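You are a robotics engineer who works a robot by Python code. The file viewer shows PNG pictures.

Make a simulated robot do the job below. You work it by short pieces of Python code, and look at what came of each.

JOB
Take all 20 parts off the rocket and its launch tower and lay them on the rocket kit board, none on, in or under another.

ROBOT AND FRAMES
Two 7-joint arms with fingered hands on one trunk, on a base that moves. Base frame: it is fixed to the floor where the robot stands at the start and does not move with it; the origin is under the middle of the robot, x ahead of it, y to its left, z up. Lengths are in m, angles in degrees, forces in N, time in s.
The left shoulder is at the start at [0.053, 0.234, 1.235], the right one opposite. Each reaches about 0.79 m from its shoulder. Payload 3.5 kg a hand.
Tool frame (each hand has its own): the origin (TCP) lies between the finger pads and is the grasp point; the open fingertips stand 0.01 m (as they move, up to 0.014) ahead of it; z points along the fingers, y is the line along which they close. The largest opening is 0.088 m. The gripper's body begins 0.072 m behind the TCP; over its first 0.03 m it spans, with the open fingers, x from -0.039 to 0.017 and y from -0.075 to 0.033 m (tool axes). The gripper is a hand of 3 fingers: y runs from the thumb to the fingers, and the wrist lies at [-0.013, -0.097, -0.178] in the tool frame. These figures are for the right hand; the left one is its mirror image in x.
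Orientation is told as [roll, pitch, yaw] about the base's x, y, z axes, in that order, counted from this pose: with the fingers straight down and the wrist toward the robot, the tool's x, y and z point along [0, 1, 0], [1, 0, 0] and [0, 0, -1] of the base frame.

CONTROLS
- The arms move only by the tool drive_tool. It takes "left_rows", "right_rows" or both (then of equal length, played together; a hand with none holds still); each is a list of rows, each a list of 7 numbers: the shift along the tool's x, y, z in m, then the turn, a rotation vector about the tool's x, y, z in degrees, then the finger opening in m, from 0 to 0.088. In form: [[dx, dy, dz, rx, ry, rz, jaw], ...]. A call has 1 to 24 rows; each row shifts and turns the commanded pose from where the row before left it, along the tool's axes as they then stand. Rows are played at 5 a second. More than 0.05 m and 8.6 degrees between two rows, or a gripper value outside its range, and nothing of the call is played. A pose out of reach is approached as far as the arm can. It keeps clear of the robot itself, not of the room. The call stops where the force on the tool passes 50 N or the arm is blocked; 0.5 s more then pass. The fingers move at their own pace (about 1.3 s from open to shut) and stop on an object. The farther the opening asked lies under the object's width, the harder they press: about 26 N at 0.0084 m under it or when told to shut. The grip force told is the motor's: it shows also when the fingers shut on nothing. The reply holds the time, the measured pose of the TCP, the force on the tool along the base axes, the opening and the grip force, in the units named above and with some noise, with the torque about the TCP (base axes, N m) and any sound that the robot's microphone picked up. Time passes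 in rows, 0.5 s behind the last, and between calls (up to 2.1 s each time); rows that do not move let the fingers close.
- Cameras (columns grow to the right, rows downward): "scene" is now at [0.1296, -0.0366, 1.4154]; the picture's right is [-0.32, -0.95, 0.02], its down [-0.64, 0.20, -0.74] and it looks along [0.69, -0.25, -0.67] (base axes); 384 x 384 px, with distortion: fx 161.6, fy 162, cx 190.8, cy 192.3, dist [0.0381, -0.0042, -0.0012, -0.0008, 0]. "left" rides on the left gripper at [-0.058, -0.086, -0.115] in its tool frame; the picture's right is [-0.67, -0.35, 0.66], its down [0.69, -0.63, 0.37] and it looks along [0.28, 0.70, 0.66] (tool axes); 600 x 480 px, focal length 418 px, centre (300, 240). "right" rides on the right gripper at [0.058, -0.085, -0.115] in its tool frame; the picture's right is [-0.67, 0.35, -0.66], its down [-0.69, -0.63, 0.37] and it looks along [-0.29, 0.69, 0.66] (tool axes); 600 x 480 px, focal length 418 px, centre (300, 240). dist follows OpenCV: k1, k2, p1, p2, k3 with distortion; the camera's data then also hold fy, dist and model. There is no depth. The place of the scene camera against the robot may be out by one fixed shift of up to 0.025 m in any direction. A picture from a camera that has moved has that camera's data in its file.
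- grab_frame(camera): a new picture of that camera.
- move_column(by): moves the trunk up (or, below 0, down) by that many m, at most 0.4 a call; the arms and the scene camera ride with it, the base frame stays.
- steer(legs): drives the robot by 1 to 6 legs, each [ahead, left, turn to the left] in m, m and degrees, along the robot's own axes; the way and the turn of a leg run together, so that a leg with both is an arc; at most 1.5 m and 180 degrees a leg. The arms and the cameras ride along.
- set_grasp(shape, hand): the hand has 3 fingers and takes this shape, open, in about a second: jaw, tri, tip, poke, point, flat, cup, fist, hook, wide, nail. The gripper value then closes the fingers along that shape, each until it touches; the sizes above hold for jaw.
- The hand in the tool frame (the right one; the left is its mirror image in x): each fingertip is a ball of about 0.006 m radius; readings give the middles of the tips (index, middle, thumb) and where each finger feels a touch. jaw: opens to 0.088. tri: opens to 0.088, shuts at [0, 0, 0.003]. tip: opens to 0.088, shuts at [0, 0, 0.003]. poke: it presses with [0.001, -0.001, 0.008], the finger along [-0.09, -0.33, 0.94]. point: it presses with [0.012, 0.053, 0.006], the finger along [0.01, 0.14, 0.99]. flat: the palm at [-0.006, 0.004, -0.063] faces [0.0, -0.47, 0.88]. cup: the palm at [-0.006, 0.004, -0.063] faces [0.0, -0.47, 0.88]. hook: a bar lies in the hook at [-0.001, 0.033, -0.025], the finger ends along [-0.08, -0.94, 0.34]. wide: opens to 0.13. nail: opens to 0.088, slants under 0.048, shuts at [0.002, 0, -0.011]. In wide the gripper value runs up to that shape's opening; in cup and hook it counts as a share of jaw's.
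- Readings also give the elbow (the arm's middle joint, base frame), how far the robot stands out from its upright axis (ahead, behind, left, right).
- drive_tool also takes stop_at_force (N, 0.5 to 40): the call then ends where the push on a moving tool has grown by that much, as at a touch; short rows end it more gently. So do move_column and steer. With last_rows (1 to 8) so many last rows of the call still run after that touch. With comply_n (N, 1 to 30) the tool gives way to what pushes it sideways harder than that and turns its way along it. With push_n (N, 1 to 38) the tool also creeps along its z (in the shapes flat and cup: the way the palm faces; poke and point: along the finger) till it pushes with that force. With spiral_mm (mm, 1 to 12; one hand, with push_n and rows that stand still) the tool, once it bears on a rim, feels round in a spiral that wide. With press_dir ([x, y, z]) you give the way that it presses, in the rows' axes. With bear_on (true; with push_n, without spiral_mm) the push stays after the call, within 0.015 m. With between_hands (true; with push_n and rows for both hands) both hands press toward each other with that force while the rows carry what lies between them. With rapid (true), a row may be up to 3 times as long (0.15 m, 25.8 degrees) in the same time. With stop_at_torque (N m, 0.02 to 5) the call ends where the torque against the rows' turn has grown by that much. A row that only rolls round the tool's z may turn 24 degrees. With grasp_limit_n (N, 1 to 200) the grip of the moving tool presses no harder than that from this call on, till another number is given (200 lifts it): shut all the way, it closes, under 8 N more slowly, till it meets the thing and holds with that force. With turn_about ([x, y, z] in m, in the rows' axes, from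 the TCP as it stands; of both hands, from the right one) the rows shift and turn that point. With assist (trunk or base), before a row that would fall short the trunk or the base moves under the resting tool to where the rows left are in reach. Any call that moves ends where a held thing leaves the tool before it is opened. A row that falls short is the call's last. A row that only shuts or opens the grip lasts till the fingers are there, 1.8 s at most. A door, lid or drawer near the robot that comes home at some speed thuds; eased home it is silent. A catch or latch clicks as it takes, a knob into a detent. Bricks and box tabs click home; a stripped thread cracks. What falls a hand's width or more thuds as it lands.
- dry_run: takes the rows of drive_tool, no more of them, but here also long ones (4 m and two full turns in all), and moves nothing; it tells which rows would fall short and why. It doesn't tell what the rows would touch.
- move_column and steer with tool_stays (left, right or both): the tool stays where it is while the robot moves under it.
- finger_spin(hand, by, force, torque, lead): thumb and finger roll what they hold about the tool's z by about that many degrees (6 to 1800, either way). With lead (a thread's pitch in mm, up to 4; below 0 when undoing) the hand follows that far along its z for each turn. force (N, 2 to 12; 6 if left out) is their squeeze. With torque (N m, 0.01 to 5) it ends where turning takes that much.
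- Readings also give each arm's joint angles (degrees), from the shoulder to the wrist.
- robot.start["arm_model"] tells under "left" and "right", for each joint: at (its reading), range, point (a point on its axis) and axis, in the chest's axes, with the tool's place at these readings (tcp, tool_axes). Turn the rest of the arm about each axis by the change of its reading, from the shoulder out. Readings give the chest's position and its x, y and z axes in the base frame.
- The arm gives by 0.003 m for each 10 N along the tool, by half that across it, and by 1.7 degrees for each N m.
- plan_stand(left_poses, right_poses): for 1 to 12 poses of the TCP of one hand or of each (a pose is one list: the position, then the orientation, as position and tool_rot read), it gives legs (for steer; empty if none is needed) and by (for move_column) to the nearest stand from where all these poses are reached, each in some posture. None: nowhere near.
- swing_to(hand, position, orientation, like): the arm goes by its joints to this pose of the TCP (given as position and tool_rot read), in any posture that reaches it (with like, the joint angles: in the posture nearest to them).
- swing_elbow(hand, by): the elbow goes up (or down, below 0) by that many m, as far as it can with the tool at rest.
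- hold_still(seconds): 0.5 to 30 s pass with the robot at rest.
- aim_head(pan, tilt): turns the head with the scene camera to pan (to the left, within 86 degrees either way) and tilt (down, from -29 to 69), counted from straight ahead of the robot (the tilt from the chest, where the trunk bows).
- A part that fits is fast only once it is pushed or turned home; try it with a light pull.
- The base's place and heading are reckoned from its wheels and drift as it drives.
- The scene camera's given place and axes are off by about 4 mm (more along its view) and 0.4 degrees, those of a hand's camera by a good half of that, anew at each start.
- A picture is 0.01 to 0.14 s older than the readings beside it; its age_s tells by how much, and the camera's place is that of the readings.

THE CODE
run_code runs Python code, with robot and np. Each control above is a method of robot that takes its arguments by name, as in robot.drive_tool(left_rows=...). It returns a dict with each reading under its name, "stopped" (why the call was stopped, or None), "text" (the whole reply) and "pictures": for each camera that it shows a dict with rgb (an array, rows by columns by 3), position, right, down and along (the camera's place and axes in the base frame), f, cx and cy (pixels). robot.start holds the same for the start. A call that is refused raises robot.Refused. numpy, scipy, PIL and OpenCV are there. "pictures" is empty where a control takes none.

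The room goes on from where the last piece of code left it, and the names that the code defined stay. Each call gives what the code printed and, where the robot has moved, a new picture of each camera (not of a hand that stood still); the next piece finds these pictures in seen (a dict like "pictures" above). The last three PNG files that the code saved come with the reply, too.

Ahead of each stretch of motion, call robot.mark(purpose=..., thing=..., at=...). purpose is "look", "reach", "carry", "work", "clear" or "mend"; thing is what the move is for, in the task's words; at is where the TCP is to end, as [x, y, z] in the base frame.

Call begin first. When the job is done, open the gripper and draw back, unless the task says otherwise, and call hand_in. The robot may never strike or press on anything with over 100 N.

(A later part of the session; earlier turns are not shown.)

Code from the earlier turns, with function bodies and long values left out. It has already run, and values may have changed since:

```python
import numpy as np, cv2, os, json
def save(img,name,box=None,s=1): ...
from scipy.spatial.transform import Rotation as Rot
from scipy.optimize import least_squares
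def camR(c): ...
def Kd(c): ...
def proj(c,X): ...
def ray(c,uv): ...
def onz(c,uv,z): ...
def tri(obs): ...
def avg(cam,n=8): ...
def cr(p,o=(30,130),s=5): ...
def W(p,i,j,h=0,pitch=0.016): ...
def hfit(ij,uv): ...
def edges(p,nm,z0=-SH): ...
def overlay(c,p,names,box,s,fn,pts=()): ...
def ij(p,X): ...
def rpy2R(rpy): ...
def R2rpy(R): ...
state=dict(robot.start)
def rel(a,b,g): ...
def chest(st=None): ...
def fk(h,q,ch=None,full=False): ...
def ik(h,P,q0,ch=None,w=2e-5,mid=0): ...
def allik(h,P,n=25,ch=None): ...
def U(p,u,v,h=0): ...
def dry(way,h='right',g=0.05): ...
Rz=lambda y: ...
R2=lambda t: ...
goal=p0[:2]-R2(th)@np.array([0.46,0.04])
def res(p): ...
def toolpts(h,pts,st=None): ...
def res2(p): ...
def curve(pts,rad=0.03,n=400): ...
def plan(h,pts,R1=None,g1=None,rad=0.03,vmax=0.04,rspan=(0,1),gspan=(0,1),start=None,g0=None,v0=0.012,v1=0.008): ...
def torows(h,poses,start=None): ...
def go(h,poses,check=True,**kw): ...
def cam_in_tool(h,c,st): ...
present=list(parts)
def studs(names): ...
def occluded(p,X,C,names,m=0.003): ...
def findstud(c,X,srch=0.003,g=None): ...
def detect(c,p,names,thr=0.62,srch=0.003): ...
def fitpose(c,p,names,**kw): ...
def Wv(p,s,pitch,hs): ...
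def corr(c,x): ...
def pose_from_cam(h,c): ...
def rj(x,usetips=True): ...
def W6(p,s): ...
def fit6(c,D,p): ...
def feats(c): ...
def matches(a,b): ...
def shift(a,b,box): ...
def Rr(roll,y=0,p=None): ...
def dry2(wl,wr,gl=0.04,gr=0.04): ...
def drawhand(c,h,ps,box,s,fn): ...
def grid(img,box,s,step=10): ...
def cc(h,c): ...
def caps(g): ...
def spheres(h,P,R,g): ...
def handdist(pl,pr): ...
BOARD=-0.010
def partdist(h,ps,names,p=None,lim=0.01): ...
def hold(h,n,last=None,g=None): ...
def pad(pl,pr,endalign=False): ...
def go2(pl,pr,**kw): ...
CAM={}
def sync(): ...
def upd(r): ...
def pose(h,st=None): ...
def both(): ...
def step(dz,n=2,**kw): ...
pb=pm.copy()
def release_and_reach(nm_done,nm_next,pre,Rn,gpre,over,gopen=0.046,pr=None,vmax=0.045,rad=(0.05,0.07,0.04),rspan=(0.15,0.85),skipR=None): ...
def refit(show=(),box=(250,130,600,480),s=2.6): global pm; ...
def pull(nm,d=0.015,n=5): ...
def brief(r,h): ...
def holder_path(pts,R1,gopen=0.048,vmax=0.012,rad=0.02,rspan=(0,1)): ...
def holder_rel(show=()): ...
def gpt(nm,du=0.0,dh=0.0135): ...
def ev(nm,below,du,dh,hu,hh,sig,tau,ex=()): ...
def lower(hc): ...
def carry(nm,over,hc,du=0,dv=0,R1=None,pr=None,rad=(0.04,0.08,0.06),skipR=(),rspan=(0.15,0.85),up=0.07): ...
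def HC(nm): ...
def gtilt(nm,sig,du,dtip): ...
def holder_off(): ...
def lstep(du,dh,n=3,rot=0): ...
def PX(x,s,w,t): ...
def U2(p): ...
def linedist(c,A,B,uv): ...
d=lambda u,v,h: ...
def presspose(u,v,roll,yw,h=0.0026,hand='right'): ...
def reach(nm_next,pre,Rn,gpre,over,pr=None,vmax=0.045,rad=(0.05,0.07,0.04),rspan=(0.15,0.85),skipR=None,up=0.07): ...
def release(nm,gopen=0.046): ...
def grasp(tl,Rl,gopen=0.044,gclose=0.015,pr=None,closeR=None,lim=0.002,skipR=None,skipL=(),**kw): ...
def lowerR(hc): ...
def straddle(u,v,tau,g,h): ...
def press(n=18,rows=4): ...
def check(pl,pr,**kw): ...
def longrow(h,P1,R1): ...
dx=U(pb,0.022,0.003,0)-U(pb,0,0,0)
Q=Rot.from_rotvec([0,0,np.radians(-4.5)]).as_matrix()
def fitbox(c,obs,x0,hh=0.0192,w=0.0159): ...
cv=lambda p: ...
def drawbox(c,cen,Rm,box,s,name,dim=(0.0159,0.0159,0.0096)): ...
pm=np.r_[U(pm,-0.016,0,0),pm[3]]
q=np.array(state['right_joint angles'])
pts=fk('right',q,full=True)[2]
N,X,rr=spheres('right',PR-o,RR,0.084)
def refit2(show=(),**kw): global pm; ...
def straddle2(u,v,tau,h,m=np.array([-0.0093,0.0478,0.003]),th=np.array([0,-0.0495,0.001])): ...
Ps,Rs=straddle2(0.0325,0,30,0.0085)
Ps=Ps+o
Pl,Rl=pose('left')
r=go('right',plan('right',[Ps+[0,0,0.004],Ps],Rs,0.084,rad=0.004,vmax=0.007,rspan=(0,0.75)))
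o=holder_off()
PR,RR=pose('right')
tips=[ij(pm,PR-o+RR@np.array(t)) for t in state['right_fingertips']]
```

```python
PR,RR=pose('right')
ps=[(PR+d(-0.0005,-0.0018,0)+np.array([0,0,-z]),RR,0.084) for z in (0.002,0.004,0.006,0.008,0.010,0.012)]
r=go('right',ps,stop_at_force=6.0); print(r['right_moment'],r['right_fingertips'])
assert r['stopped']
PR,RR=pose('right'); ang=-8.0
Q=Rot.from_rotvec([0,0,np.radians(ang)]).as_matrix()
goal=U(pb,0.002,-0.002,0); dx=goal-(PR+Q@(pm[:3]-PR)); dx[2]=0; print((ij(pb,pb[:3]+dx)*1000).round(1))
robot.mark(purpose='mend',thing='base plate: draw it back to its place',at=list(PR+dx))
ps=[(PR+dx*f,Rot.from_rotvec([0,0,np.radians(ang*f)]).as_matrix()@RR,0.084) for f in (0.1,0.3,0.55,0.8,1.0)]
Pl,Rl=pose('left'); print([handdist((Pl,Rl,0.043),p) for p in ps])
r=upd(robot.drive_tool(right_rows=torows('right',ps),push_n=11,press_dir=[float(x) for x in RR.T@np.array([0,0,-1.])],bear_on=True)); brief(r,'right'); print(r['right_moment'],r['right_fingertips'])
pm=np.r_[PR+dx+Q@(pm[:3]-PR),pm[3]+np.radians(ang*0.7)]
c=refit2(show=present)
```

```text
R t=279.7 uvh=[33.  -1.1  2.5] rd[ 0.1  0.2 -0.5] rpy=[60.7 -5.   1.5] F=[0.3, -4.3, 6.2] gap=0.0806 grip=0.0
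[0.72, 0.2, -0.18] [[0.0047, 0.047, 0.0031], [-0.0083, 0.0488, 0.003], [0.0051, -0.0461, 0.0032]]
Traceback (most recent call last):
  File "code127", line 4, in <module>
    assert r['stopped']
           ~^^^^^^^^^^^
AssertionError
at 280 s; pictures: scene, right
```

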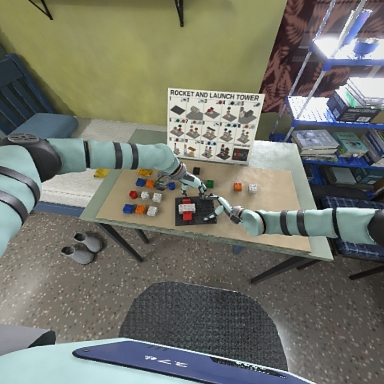

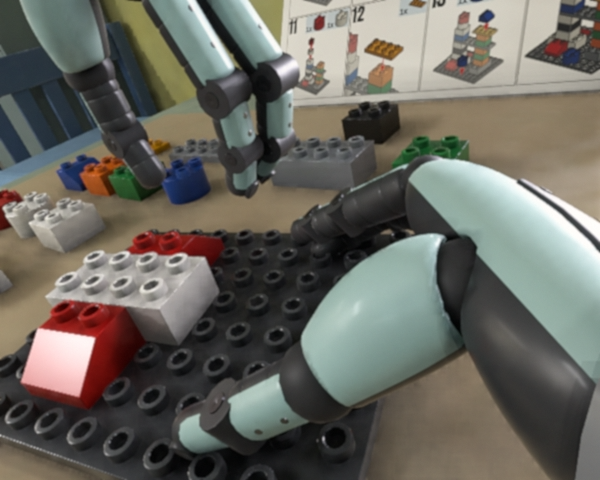

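```python
print(r['text'])
pm=np.r_[U(pm,-0.008,0,0),pm[3]+np.radians(2)]
c=refit2(show=present,box=(200,0,600,480)); o=holder_off()
PR,RR=pose('right'); tips=[ij(pm,PR-o+RR@np.array(t)) for t in state['right_fingertips']]; print((np.array(tips)*1000).round(1))
fr=[robot.grab_frame(camera='right')['pictures']['right']['rgb'].astype(float) for _ in range(4)]
print([np.abs(fr[0]-f).mean().round(2) for f in fr[1:]])
save(CAM['right']['rgb'],'b.png',(100,180,450,480),2.8)
```

```text
time: 279.7
left_position: [0.6142, -0.3644, 0.8658]
left_tool_rot: [0.0, 0.1, -100.4]
left_force: [0.0, 0.2, -0.8]
left_moment: [0.01, 0.01, 0.0]
left_finger_gap: 0.043
left_grasp_force: 0.1
left_shape: jaw
left_fingertips: [[-0.0051, 0.0284, 0.0043], [0.0093, 0.0273, 0.004], [-0.0002, -0.0283, 0.0021]]
left_joint angles: [73.1, 44.0, -87.6, 83.6, 122.1, -42.8, -37.2]
left_elbow: [0.5311, -0.0324, 1.1597]
right_position: [0.5735, -0.4074, 0.8228]
right_tool_rot: [60.6, -4.9, -3.8]
right_force: [0.3, -4.3, 6.2]
right_moment: [0.72, 0.2, -0.18]
right_finger_gap: 0.0806
right_grasp_force: 0.0
right_shape: jaw
right_fingertips: [[0.0047, 0.047, 0.0031], [-0.0083, 0.0488, 0.003], [0.0051, -0.0461, 0.0032]]
right_joint angles: [62.4, 36.8, -104.2, 83.8, -73.5, -29.4, -131.1]
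right_elbow: [0.3281, -0.7183, 1.0922]
right joints allow a turn about the tool's z of: [160.0, -70.0]
trunk travel left (down, up): [-0.292, 0.162]
robot x, y, heading: [0.1273, -0.3041, -14.8]
stands out: [0.547, 0.262, 0.439, 0.428]
chest position: [0.1253, -0.3041, 1.2169]
chest axes: [[0.9638, -0.2561, -0.074], [0.2568, 0.9665, 0.0001], [0.0715, -0.0191, 0.9973]]
head pan, tilt: [7.9, 50.0]
[(41, np.float64(0.13), [-3.0, -3.0, 0.0]), (41, np.float64(0.18), [-3.0, -3.0, 0.0]), (34, np.float64(0.21), [-19.0, -4.0, -0.0]), (33, np.float64(0.17), [13.0, -1.0, 0.0]), (33, np.float64(0.18), [13.0, -1.0, 0.0]), (12, np.float64(1.54), [12.0, 7.0, -0.0])]
drift [-21.5 -17.9   2. ] 18.0
R studs 39 off [ 1.7 -2.  -1.6] hand [41.9 -1.7  4. ]
[[ 41.6  45.1  10.7]
 [ 48.3  47.2  -0.4]
 [ 32.  -47.2   2.9]]
[np.float64(0.93), np.float64(7.06), np.float64(3.92)]
at 280 s; pictures: a.png, b.png
```

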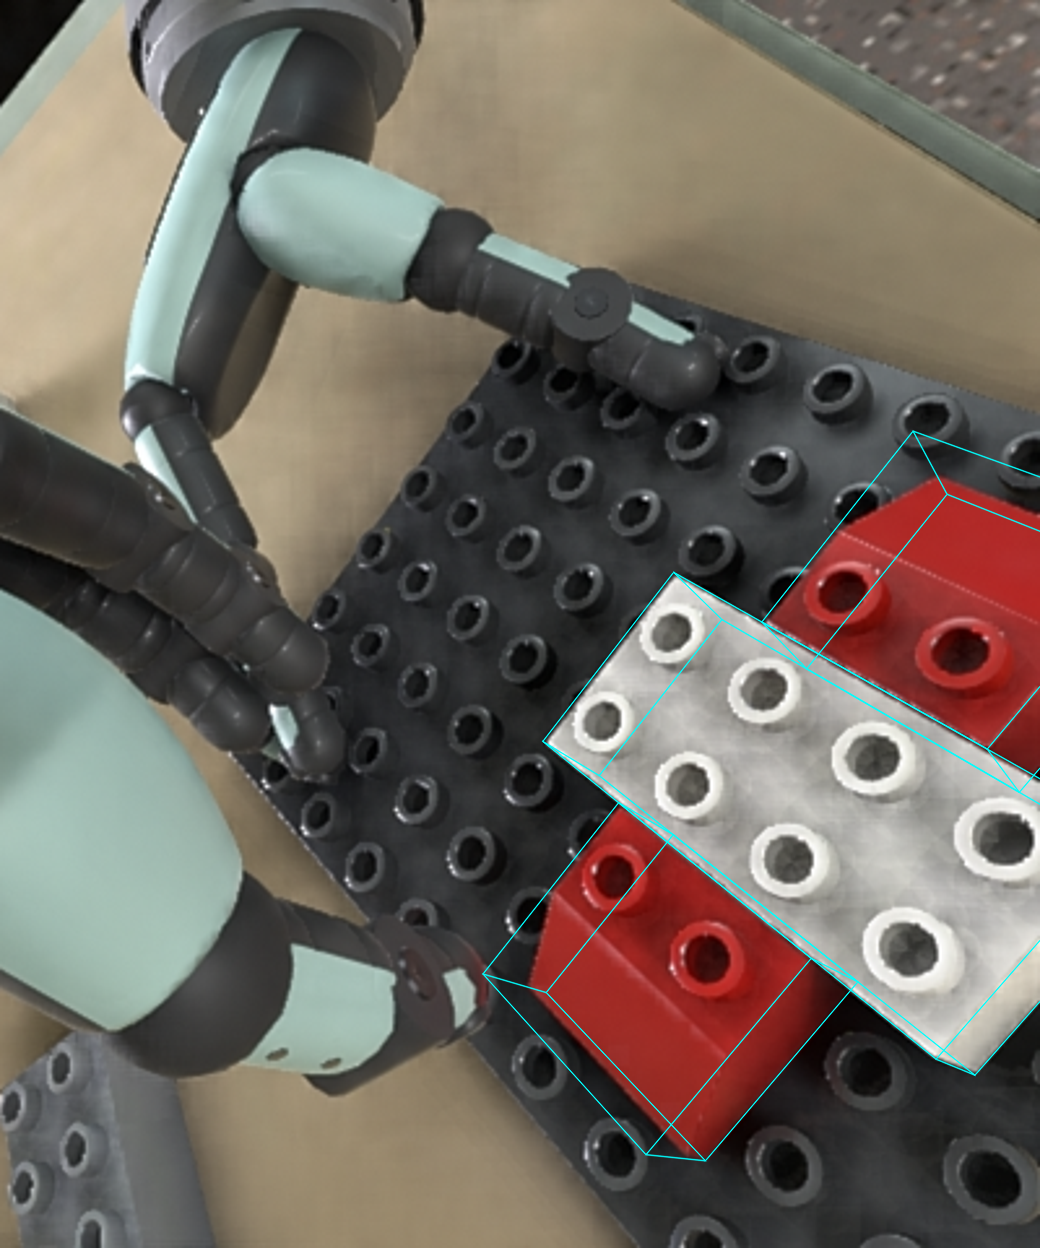

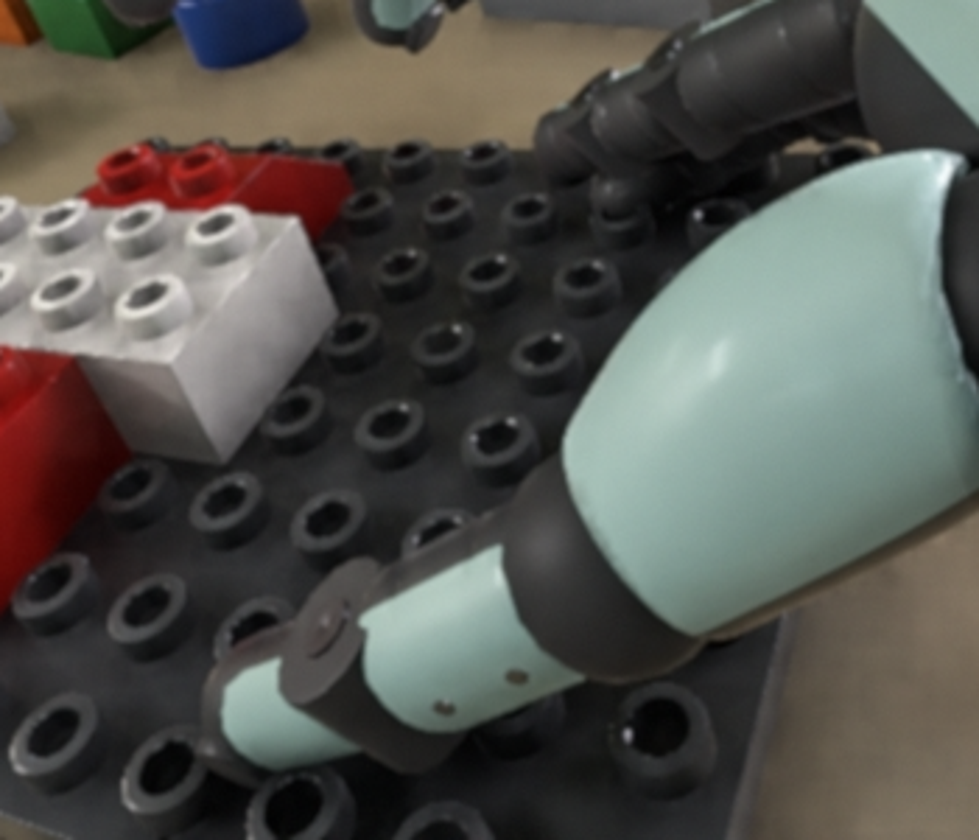

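```python
def shifts(cam,boxes,n=8):
    F=[];T=[]
    for _ in range(n):
        g=robot.grab_frame(camera=cam); F.append(cv2.cvtColor(g['pictures'][cam]['rgb'],cv2.COLOR_RGB2GRAY).astype(np.float32)); T.append((g.get('time'),g['pictures'][cam].get('age_s')))
    print(T)
    for nm,(x0,y0,x1,y1) in boxes.items():
        w=cv2.createHanningWindow((x1-x0,y1-y0),cv2.CV_32F)
        print(cam,nm,[tuple(np.round(cv2.phaseCorrelate(F[0][y0:y1,x0:x1].copy(),f[y0:y1,x0:x1].copy(),w)[0],1).tolist()) for f in F[1:]])
    print([round(float(f.mean()),1) for f in F])
shifts('right',{'sheet':(300,0,560,100),'plate':(30,230,230,400),'thumb':(170,380,310,470)})
shifts('left',{'white':(420,210,600,420),'rhand':(240,10,420,160),'plate':(330,170,450,330)})
```

```text
[(None, 0.041), (None, 0.041), (None, 0.041), (None, 0.041), (None, 0.041), (None, 0.041), (None, 0.041), (None, 0.041)]
right sheet [(-0.0, 0.0), (-0.0, -0.0), (0.0, -0.0), (-0.0, -0.0), (-0.0, 0.0), (-0.0, -0.0), (0.0, -0.0)]
right plate [(-0.0, 0.0), (0.0, 0.0), (-0.0, -0.0), (-0.0, 0.0), (-0.0, 0.0), (-0.0, -0.0), (-0.0, 0.0)]
right thumb [(0.0, 0.0), (0.0, 0.0), (0.0, 0.1), (0.1, 0.0), (0.1, 0.0), (0.0, 0.0), (0.0, 0.0)]
[98.1, 106.6, 105.6, 110.4, 105.2, 104.6, 98.2, 111.3]
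[(None, 0.027), (None, 0.027), (None, 0.027), (None, 0.027), (None, 0.027), (None, 0.027), (None, 0.027), (None, 0.027)]
left white [(-0.0, -0.0), (0.0, -0.0), (0.0, 0.0), (0.0, 0.0), (-0.0, 0.0), (-0.0, -0.0), (-0.0, -0.0)]
left rhand [(-0.0, -0.0), (0.0, -0.0), (0.0, -0.0), (0.0, -0.0), (0.0, -0.0), (0.0, 0.0), (-0.0, -0.0)]
left plate [(-0.0, 0.0), (0.0, -0.0), (-0.0, -0.0), (0.0, -0.0), (-0.0, 0.0), (0.0, -0.0), (-0.0, -0.0)]
[108.4, 106.2, 109.9, 110.0, 112.3, 106.7, 107.5, 106.6]
at 280 s; pictures: none, as the robot has not moved
```

```python
PR,RR=pose('right'); ang=-17.0
Q=Rot.from_rotvec([0,0,np.radians(ang)]).as_matrix()
goal=U(pb,0.004,0.0,0); dx=goal-(PR+Q@(pm[:3]-PR)); dx[2]=0; print((ij(pb,pb[:3]+dx)*1000).round(1))
robot.mark(purpose='mend',thing='base plate: draw it back to its place',at=list(PR+dx))
ps=[(PR+dx*f-[0,0,0.002*min(1,f*4)],Rot.from_rotvec([0,0,np.radians(ang*f)]).as_matrix()@RR,0.084) for f in (0.06,0.2,0.38,0.57,0.75,0.9,1.0)]
Pl,Rl=pose('left'); print([handdist((Pl,Rl,0.043),p) for p in ps])
r=go('right',ps); print(r['right_force'],r['right_moment'],r['right_fingertips'])
pm=np.r_[PR+dx+Q@(pm[:3]-PR),pm[3]+np.radians(ang)]
c=refit2(show=present,box=(200,0,600,480)); o=holder_off()
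PR,RR=pose('right'); tips=[ij(pm,PR-o+RR@np.array(t)) for t in state['right_fingertips']]; print((np.array(tips)*1000).round(1))
```

```text
[26.6  5.   0. ]
[{}, {}, {}, {}, {}, {}, {}]
R t=282.0 uvh=[71.4 -9.1 -0. ] rd[-2.2  0.5  0.1] rpy=[ 60.3  -5.7 -22.7] F=[-0.5, -2.8, 3.7] gap=0.0851 grip=0.0
[-0.5, -2.8, 3.7] [0.61, -0.11, 0.01] [[0.0047, 0.047, 0.0031], [-0.0066, 0.0497, 0.0034], [0.006, -0.0488, 0.0018]]
[(10, np.float64(1.13), [10.0, 11.0, -4.0]), (9, np.float64(1.92), [10.0, -6.0, -1.0]), (12, np.float64(2.16), [11.0, 13.0, 4.0]), (5, np.float64(1.93), [-2.0, 2.0, -7.0]), (10, np.float64(2.32), [9.0, -6.0, 5.0]), (7, np.float64(2.22), [20.0, 1.0, -11.0])]
drift [13.8 11.  -2. ] 1.8
R studs 20 off [ 2.5 -2.8  2.4] hand [ 32.4 -13.8   1.6]
[[ 32.7  33.    8.8]
 [ 38.4  36.1  -0.9]
 [ 22.4 -61.9   1. ]]
at 283 s; pictures: scene, right, a.png
```

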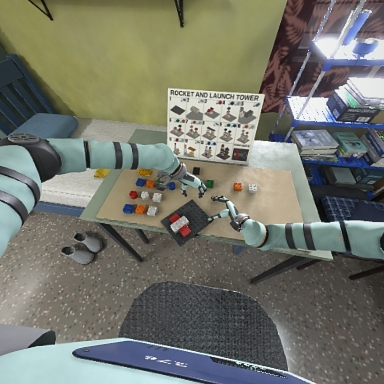

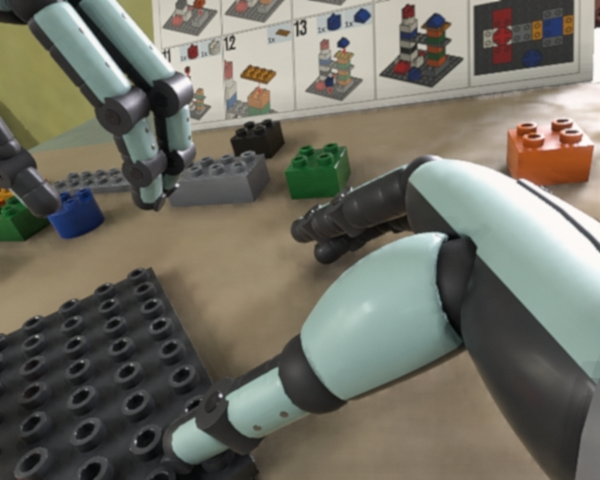

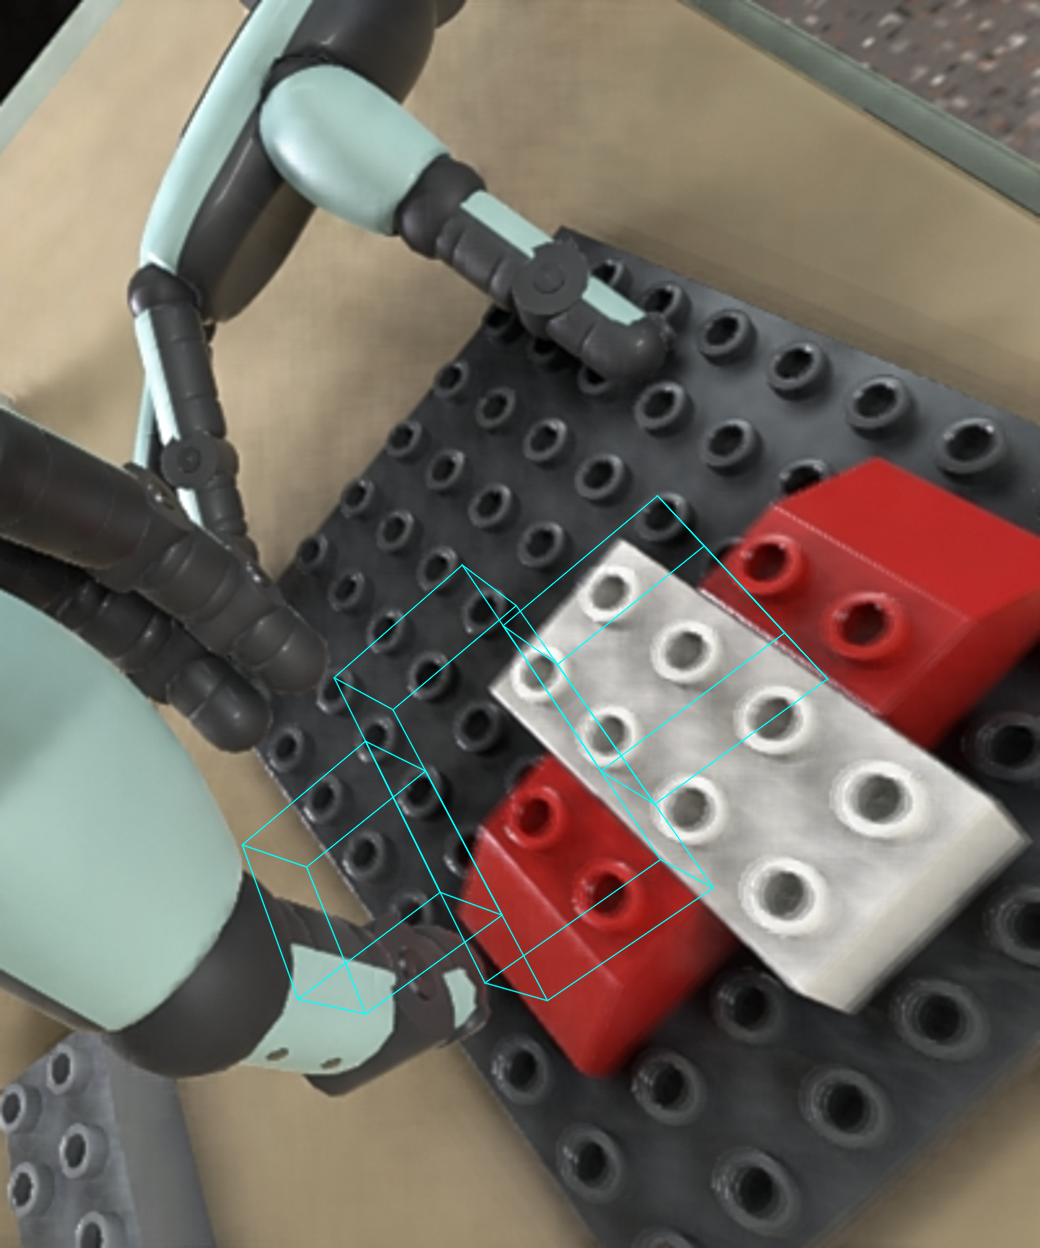

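```python
PR,RR=pose('right')
robot.mark(purpose='mend',thing='base plate: let go of it',at=list(PR+[0,0,0.03]))
v=RR.T@np.array([0,0,1.])
r=upd(robot.drive_tool(right_rows=[list(v*z)+[0,0,0,0.084] for z in (0.014,0.012,0.006)])); brief(r,'right'); print(r['right_moment'],r['right_fingertips'])
save(avg('scene',6)[0]['rgb'],'b.png',(110,150,290,270),5.5)
save(avg('left',3)[0]['rgb'],'a.png',None,1.7)
```

```text
R t=284.3 uvh=[ 32.7 -15.2  35.5] rd[-1.5  0.1 -1.9] rpy=[60.1 -5.6 -6.4] F=[0.1, 0.3, -0.5] gap=0.0835 grip=0.0
[0.03, 0.0, -0.01] [[0.0047, 0.047, 0.0031], [-0.0099, 0.0476, 0.0027], [0.0001, -0.0479, 0.0015]]
at 284 s; pictures: scene, right, b.png, a.png
```

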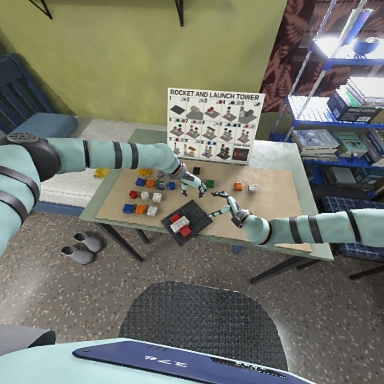

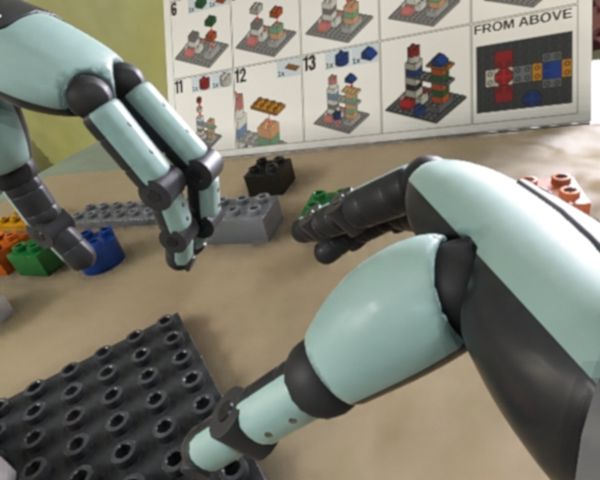

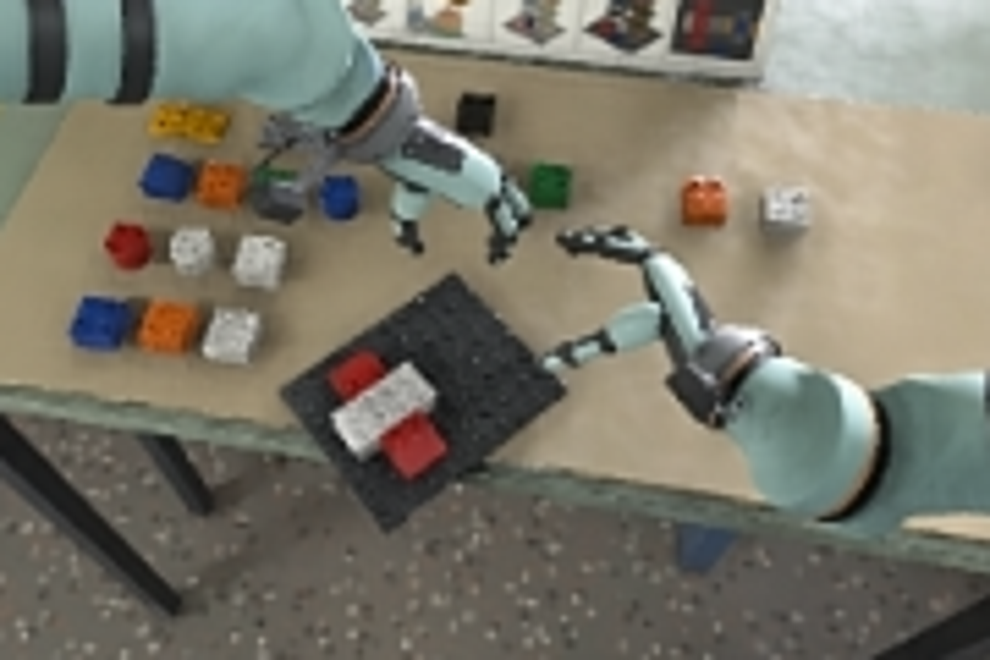

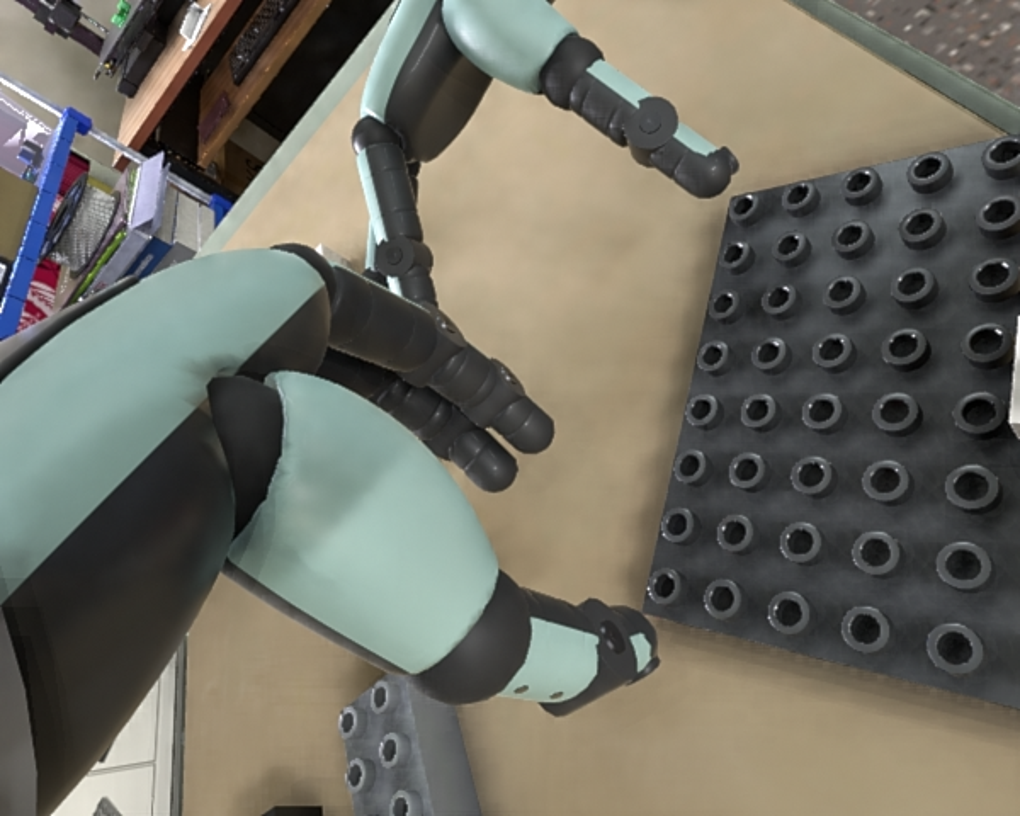

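```python
cL=cc('left',avg('left',3)[0])
obs=[((9,0),(744,207)),((9,7),(663,586)),((5,7),(955,648)),((5,0),(1003,153)),((7,4),(822,411))]
def res(x): return np.concatenate([proj(cL,U(x,(i-4.5)*.016,(j-3.5)*.016,0))[0]-(np.array(uv)/1.7-0.5) for (i,j),uv in obs])
f=least_squares(res,np.r_[U(pb,-0.045,-0.06,0),pb[3]+np.radians(48)],x_scale=[1e-3]*3+[0.01]); pm=f.x; print(f.fun.round(1))
c=refit(show=())
print((ij(pb,pm[:3])*1000).round(1),np.degrees(pm[3]-pb[3]))
for nm in present: print(nm,(ij(pb,gpt(nm))*1000).round(0))
print([ (ij(pb,U(pm,a,b,0))*1000).round(0)[:2].tolist() for a,b in((-.08,-.064),(-.08,.064),(.08,.064),(.08,-.064))])
cS=cc('scene',avg('scene',4)[0]); overlay(cS,pm,present,(140,180,240,260),9,'b.png')
print(robot.start['arm_model']['left'])
```

```text
[-0.6  0.1  0.8  0.3 -0.4 -0.2  0.7 -0.1 -0.5 -0. ]
fit 32 0.05 [-0.19  0.1   0.4 ] 31.77 drift [-42.  -68.3   0.6]
[-42.  -68.3   0.6] 47.76869826505437
white 2x4 [-64. -92.  11.]
red slope front [ -40. -113.   11.]
red slope back [-87. -70.  11.]
[[-48.0, -171.0], [-143.0, -84.0], [-36.0, 34.0], [59.0, -52.0]]
Traceback (most recent call last):
  File "code132", line 9, in <module>
    cS=cc('scene',avg('scene',4)[0]); overlay(cS,pm,present,(140,180,240,260),9,'b.png')
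  File "code26", line 4, in cc
    c=dict(c); P,R=pose_from_cam(h,c); c['position']=c['position']+R@DT[h]; return c
                   ~~~~~~~~~~~~~^^^^^
  File "code17", line 6, in pose_from_cam
    t,Rc=TC[h]; R=camR(c)@Rc.T; return c['position']-R@t,R
         ~~^^^
KeyError: 'scene'
at 284 s; pictures: none, as the robot has not moved
```

```python
def tilt_pose(P,R,piv,axis,deg):
    Q=Rot.from_rotvec(axis*np.radians(deg)).as_matrix(); return piv+Q@(P-piv),Q@R
def dry(h,poses):
    return robot.dry_run(**{h+'_rows':torows(h,poses)})['text'][:260]
Rl=Rr(0,-90); tl=U(pm,-0.032,0.030,0.011)
vb=U(pb,0,1,0)-U(pb,0,0,0)
for v in (0.030,-0.034):
    P1=U(pb,-0.032,v,0.011); R1=Rr(0,-90,pb)
    for deg in (25,32,-25):
        P2,R2=tilt_pose(P1,R1,U(pb,-0.016 if deg>0 else -0.048,v,-0.0034),vb,deg)
        print(v,deg,(ij(pb,P2)*1000).round(1),dry('left',[(tl+[0,0,0.035],Rl,0.043),(tl,Rl,0.043),(P1,R1,0.043),(P2,R2,0.043)]))
print([(j['at'],j['range']) for j in robot.start['arm_model']['left']['joints']] if 'joints' in robot.start['arm_model']['left'] else robot.start['arm_model']['left'].keys())
```

```text
0.03 25 [-24.4  30.   16.4] every row is in reach
left fingertips at the last pose, as now bent (base frame): [[0.609, -0.395, 0.818], [0.623, -0.398, 0.819], [0.628, -0.348, 0.843]]
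0.03 32 [-21.9  30.   17.3] every row is in reach
left fingertips at the last pose, as now bent (base frame): [[0.609, -0.395, 0.816], [0.622, -0.398, 0.817], [0.627, -0.351, 0.847]]
0.03 -25 [-39.6  30.   16.4] every row is in reach
left fingertips at the last pose, as now bent (base frame): [[0.612, -0.383, 0.842], [0.626, -0.386, 0.842], [0.631, -0.336, 0.819]]
-0.034 25 [-24.4 -34.   16.4] every row is in reach
left fingertips at the last pose, as now bent (base frame): [[0.547, -0.377, 0.818], [0.561, -0.38, 0.819], [0.566, -0.33, 0.843]]
-0.034 32 [-21.9 -34.   17.3] every row is in reach
left fingertips at the last pose, as now bent (base frame): [[0.547, -0.377, 0.816], [0.561, -0.38, 0.817], [0.565, -0.333, 0.847]]
-0.034 -25 [-39.6 -34.   16.4] every row is in reach
left fingertips at the last pose, as now bent (base frame): [[0.551, -0.365, 0.842], [0.564, -0.368, 0.842], [0.57, -0.318, 0.819]]
dict_keys(['at', 'range', 'point', 'axis', 'slides', 'tcp', 'tool_axes'])
at 284 s; pictures: scene
```

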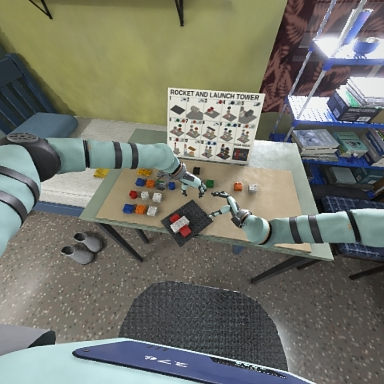

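```python
PR,RR=pose('right'); Pl,_=pose('left')
pre=tl+[0,0,0.034]
robot.mark(purpose='mend',thing='base plate: fetch it back by the rear red slope',at=list(tl))
pl=plan('left',[pre+[0,0,0.012],pre],Rl,0.043,rad=0.012,vmax=0.03,rspan=(0,0.88))
pr=plan('right',[U(pb,0.115,0.0,0.045)],Rr(62,0,pb),0.084,vmax=0.02)
a,b=pad(pl,pr); bad=check(a,b,lim=0.005); print(len(pl),len(pr),bad); assert not bad
r=go2(pl,pr)
c=refit(show=present)
```

```text
8 5 []
L t=286.4 uvh=[-33.7  31.6  43.4] rd[-0.8 -0.7 -0.1] rpy=[ -0.3   0.1 -90.2] F=[-0.7, -0.2, 0.0] gap=0.0429 grip=0.1
R t=286.4 uvh=[156.9 -71.3  43.8] rd[-0.9  1.4 -2. ] rpy=[ 61.8  -0.1 -47.7] F=[0.0, -0.1, -0.8] gap=0.0836 grip=0.1
fit 50 0.14 [-1.08 -0.25 -0.45] 31.68 drift [-42.6 -69.2   0.2]
at 286 s; pictures: scene, right, left, a.png
```

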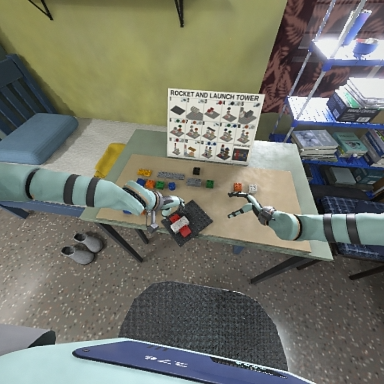

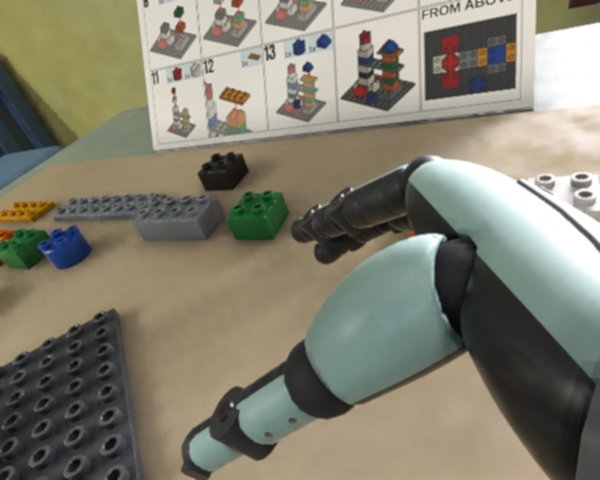

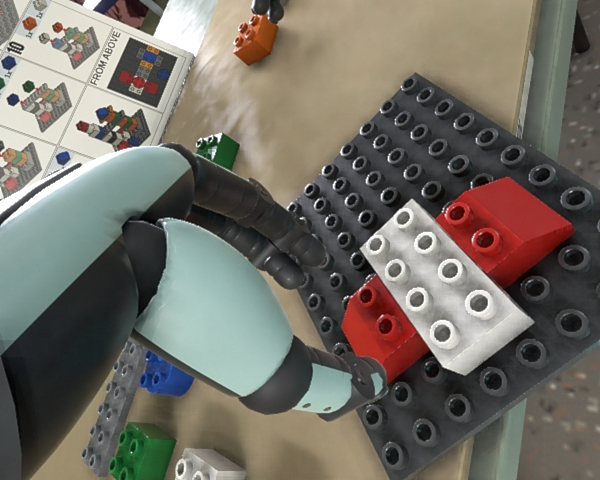

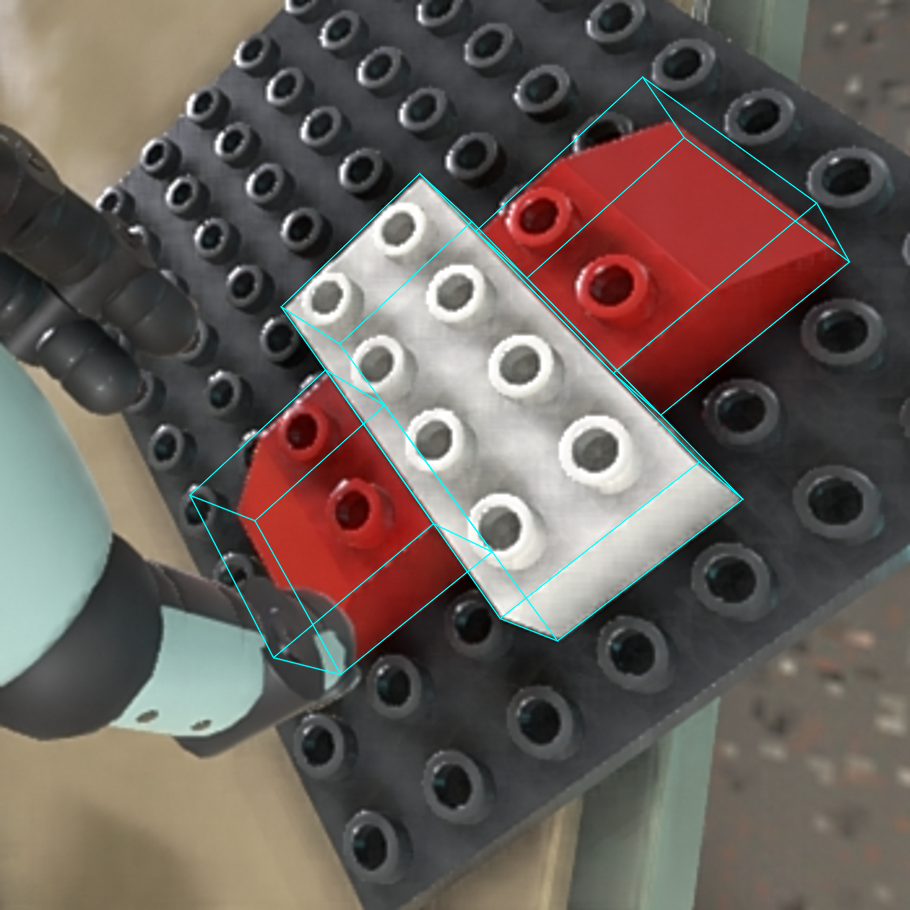

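```python
Rl=Rr(0,-90); tl=U(pm,-0.032,0.0295,0.0113)
robot.mark(purpose='reach',thing='rear red slope',at=list(tl))
r=grasp(tl,Rl,0.043,0.015,skipL=['red slope back'],lim=0.0005); print(r['left_moment'],r['left_fingertips'])
c=refit(show=present)
hc=HC('red slope back'); print(hc,(ij(pm,pose('left')[0])*1000).round(1))
```

```text
[]
L t=287.6 uvh=[-32.9  28.6  12.4] rd[ 0.4 -0.6 -0.1] rpy=[  0.1  -0.1 -89.7] F=[0.2, 1.1, 0.1] gap=0.0429 grip=0.1
L t=288.9 uvh=[-32.7  28.4  12. ] rd[ 0.5 -0.6 -0.1] rpy=[  0.1  -0.1 -89.7] F=[-0.1, -0.07, 0.12] gap=0.0221 grip=24.1 touch=[[-6.0, 15.0, 3.0], [8.0, 15.0, 3.0], [0.0, -17.0, 2.0]]
R t=288.9 uvh=[158.  -70.9  44.3] rd[-1.   1.4 -2. ] rpy=[ 61.8  -0.1 -47.6] F=[0.14, -0.06, 0.28] gap=0.0836 grip=0.2
[-0.01, -0.01, 0.0] [[-0.0062, 0.0182, 0.0036], [0.0086, 0.0189, 0.0028], [0.0002, -0.0196, 0.0017]]
fit 48 0.03 [-2.05 -0.66  0.7 ] 31.6 drift [-43.4 -71.2   0.9]
0.004750094920892229 [-30.7  29.   11.4]
at 289 s; pictures: scene, left, a.png
```

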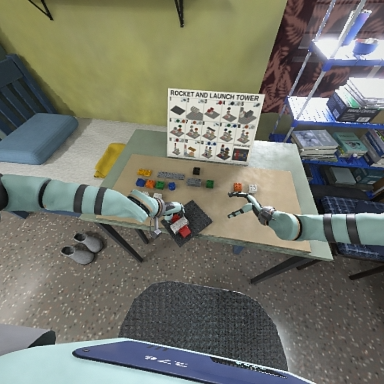

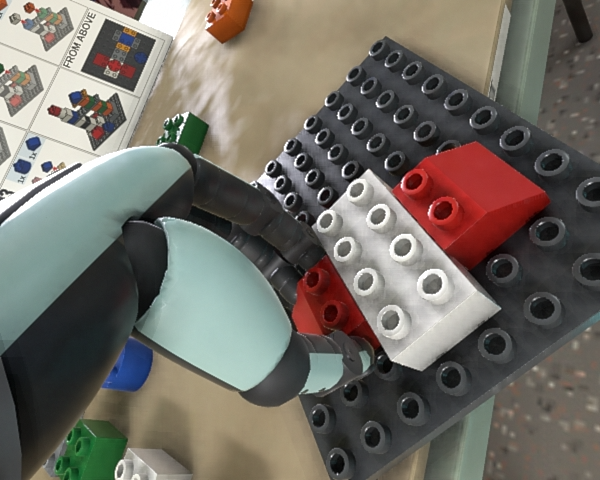

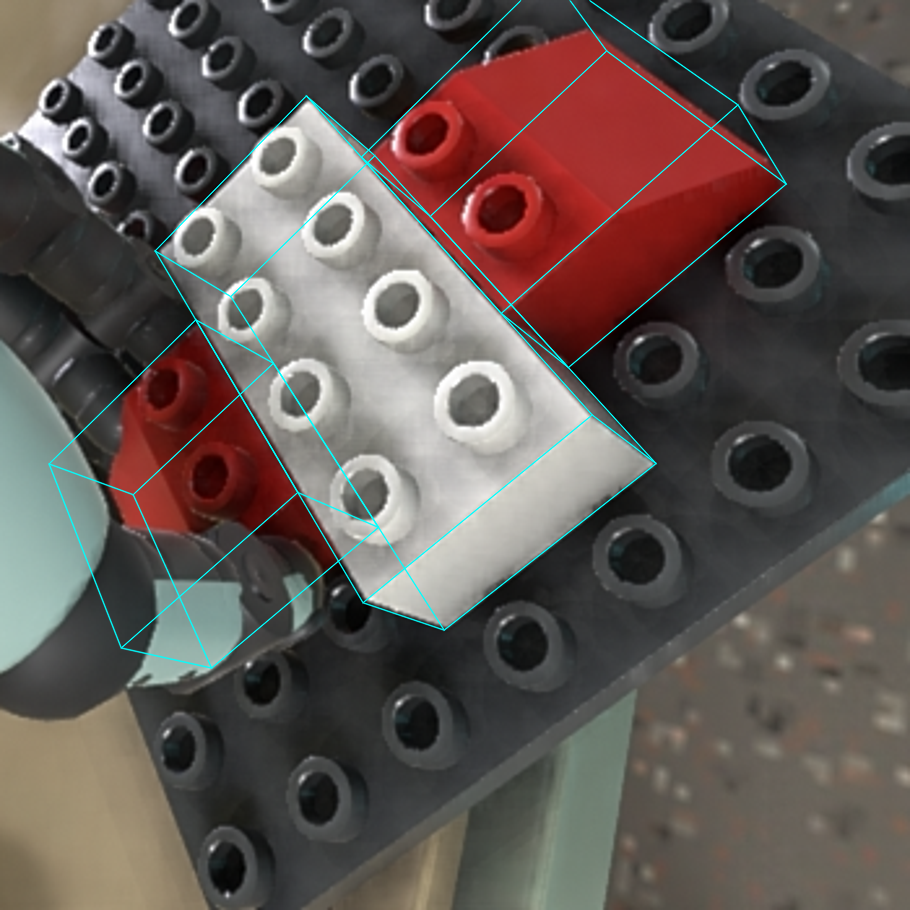

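```python
P,R=pose('left'); goal=np.r_[U(pb,0.001,0.0,0)[:2],pm[2],pb[3]]
def plate_path(P,R,p0,p1,fr,g):
    out=[]
    for f in fr:
        Q=Rot.from_rotvec([0,0,(p1[3]-p0[3])*f]).as_matrix(); cen=p0[:3]+(p1[:3]-p0[:3])*f
        out.append((cen+Q@(P-p0[:3])+[0,0,0.0003],Q@R,g))
    return out
s=np.linspace(0,1,11)[1:]; fr=s*s*(3-2*s)
pl=plate_path(P,R,pm,goal,fr,0.015)
robot.mark(purpose='mend',thing='base plate: slide it back to its place',at=list(pl[-1][0]))
PR,RR=pose('right'); print([handdist((p[0],p[1],0.03),(PR,RR,0.084)) for p in pl])
r=go('left',pl); print(r['left_moment'])
pm=goal.copy(); c=refit(show=present)
print((ij(pm,pose('left')[0])*1000).round(1),np.degrees(pm[3]-pb[3]))
save(avg('right',3)[0]['rgb'],'b.png',(0,130,300,480),2.8)
```

```text
[{}, {}, {}, {}, {}, {}, {}, {}, {}, {}]
L t=291.6 uvh=[85.5 55.4 12.3] rd[-1.8  0.7 -1. ] rpy=[   0.1   -0.1 -137.3] F=[-0.1, 0.5, -0.7] gap=0.0221 grip=22.2 touch=[[-5.0, 16.0, 4.0], [9.0, 15.0, 3.0], [-0.0, -18.0, 2.0]]
[-0.04, 0.02, -0.01]
fit 46 0.31 [3.47 0.47 0.41] -15.09 drift [4.5 0.5 1.3]
[-30.7  29.3  11.9] 0.9103588309816714
at 292 s; pictures: scene, left, a.png, b.png
```

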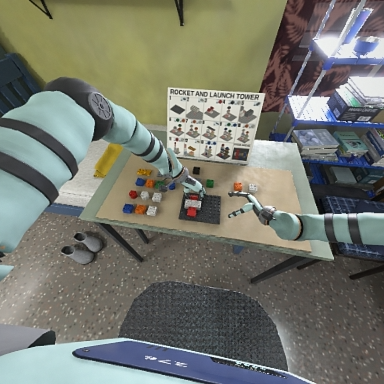

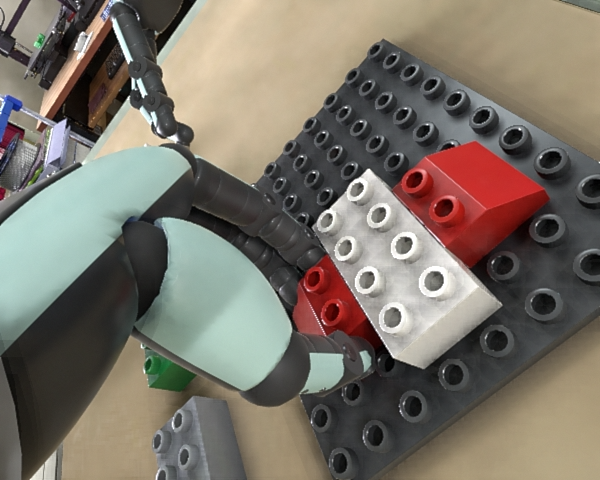

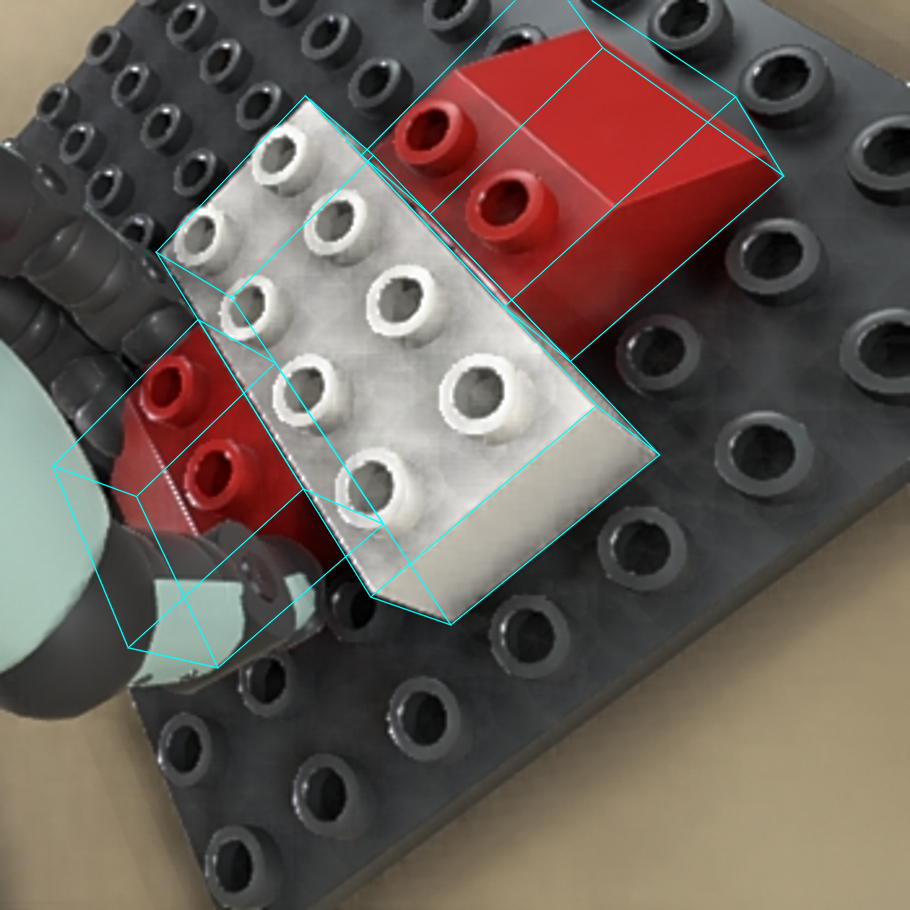

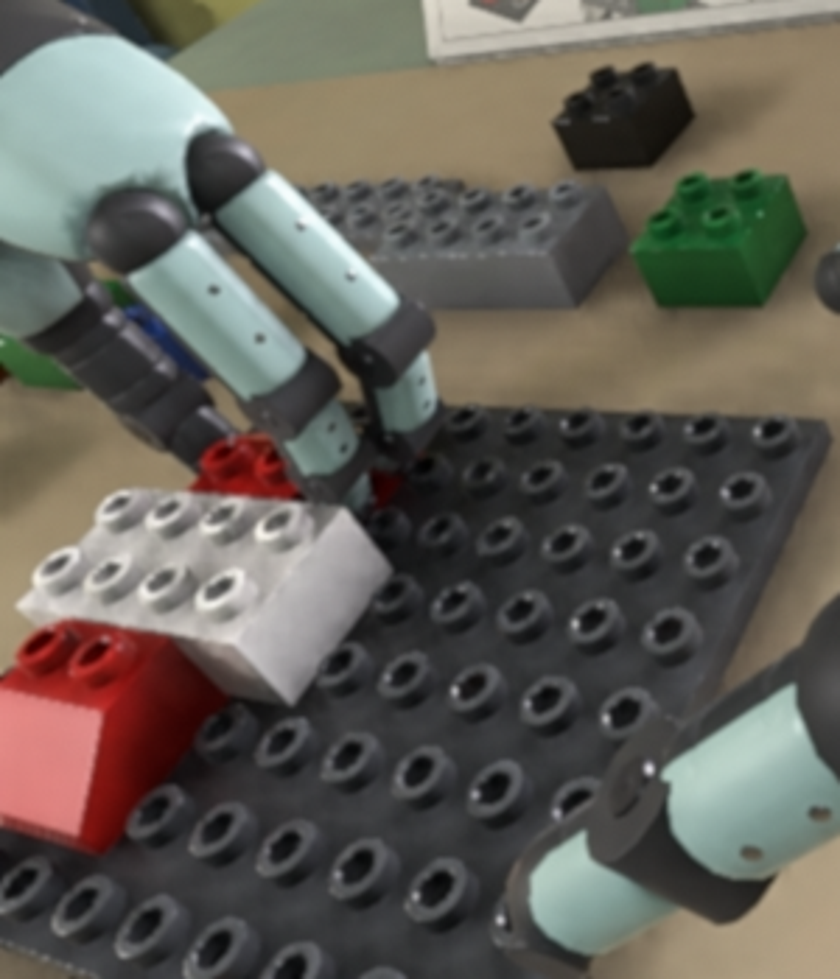

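```python
P,R=pose('left'); piv=U(pm,-0.016,0.03,-0.0034); ax=d(0,1,0)
def peel(P,R,piv,ax,degs,down=0.001,g=0.015):
    out=[]
    for k,a in enumerate(degs):
        p,Rk=tilt_pose(P,R,piv,ax,a); out.append((p-[0,0,down*min(1,(k+1)/2)],Rk,g))
    return out
pl=peel(P,R,piv,ax,(3,7,11,15,19,22))
PR,RR=pose('right'); print(handdist((pl[-1][0],pl[-1][1],0.03),(PR,RR,0.084)))
robot.mark(purpose='work',thing='rear red slope: tilt it off',at=list(pl[-1][0]))
r=go('left',pl); print(r['left_moment'],r['left_fingertips'])
save(avg('right',3)[0]['rgb'],'b.png',(0,180,260,440),3.6)
save(avg('left',3)[0]['rgb'],'a.png',(250,150,600,480),2.6)
```

```text
{}
L t=293.3 uvh=[-24.2  29.4  13.8] rd[ 0.  -2.4  0.9] rpy=[ -0.1  21.7 -90.5] F=[0.6, -0.5, -0.1] gap=0.0177 grip=7.7 heard: pop
[-0.03, 0.06, 0.03] [[-0.006, 0.0134, 0.0022], [0.0093, 0.0142, 0.0026], [0.0005, -0.0201, 0.0028]]
at 294 s; pictures: scene, left, b.png, a.png
```

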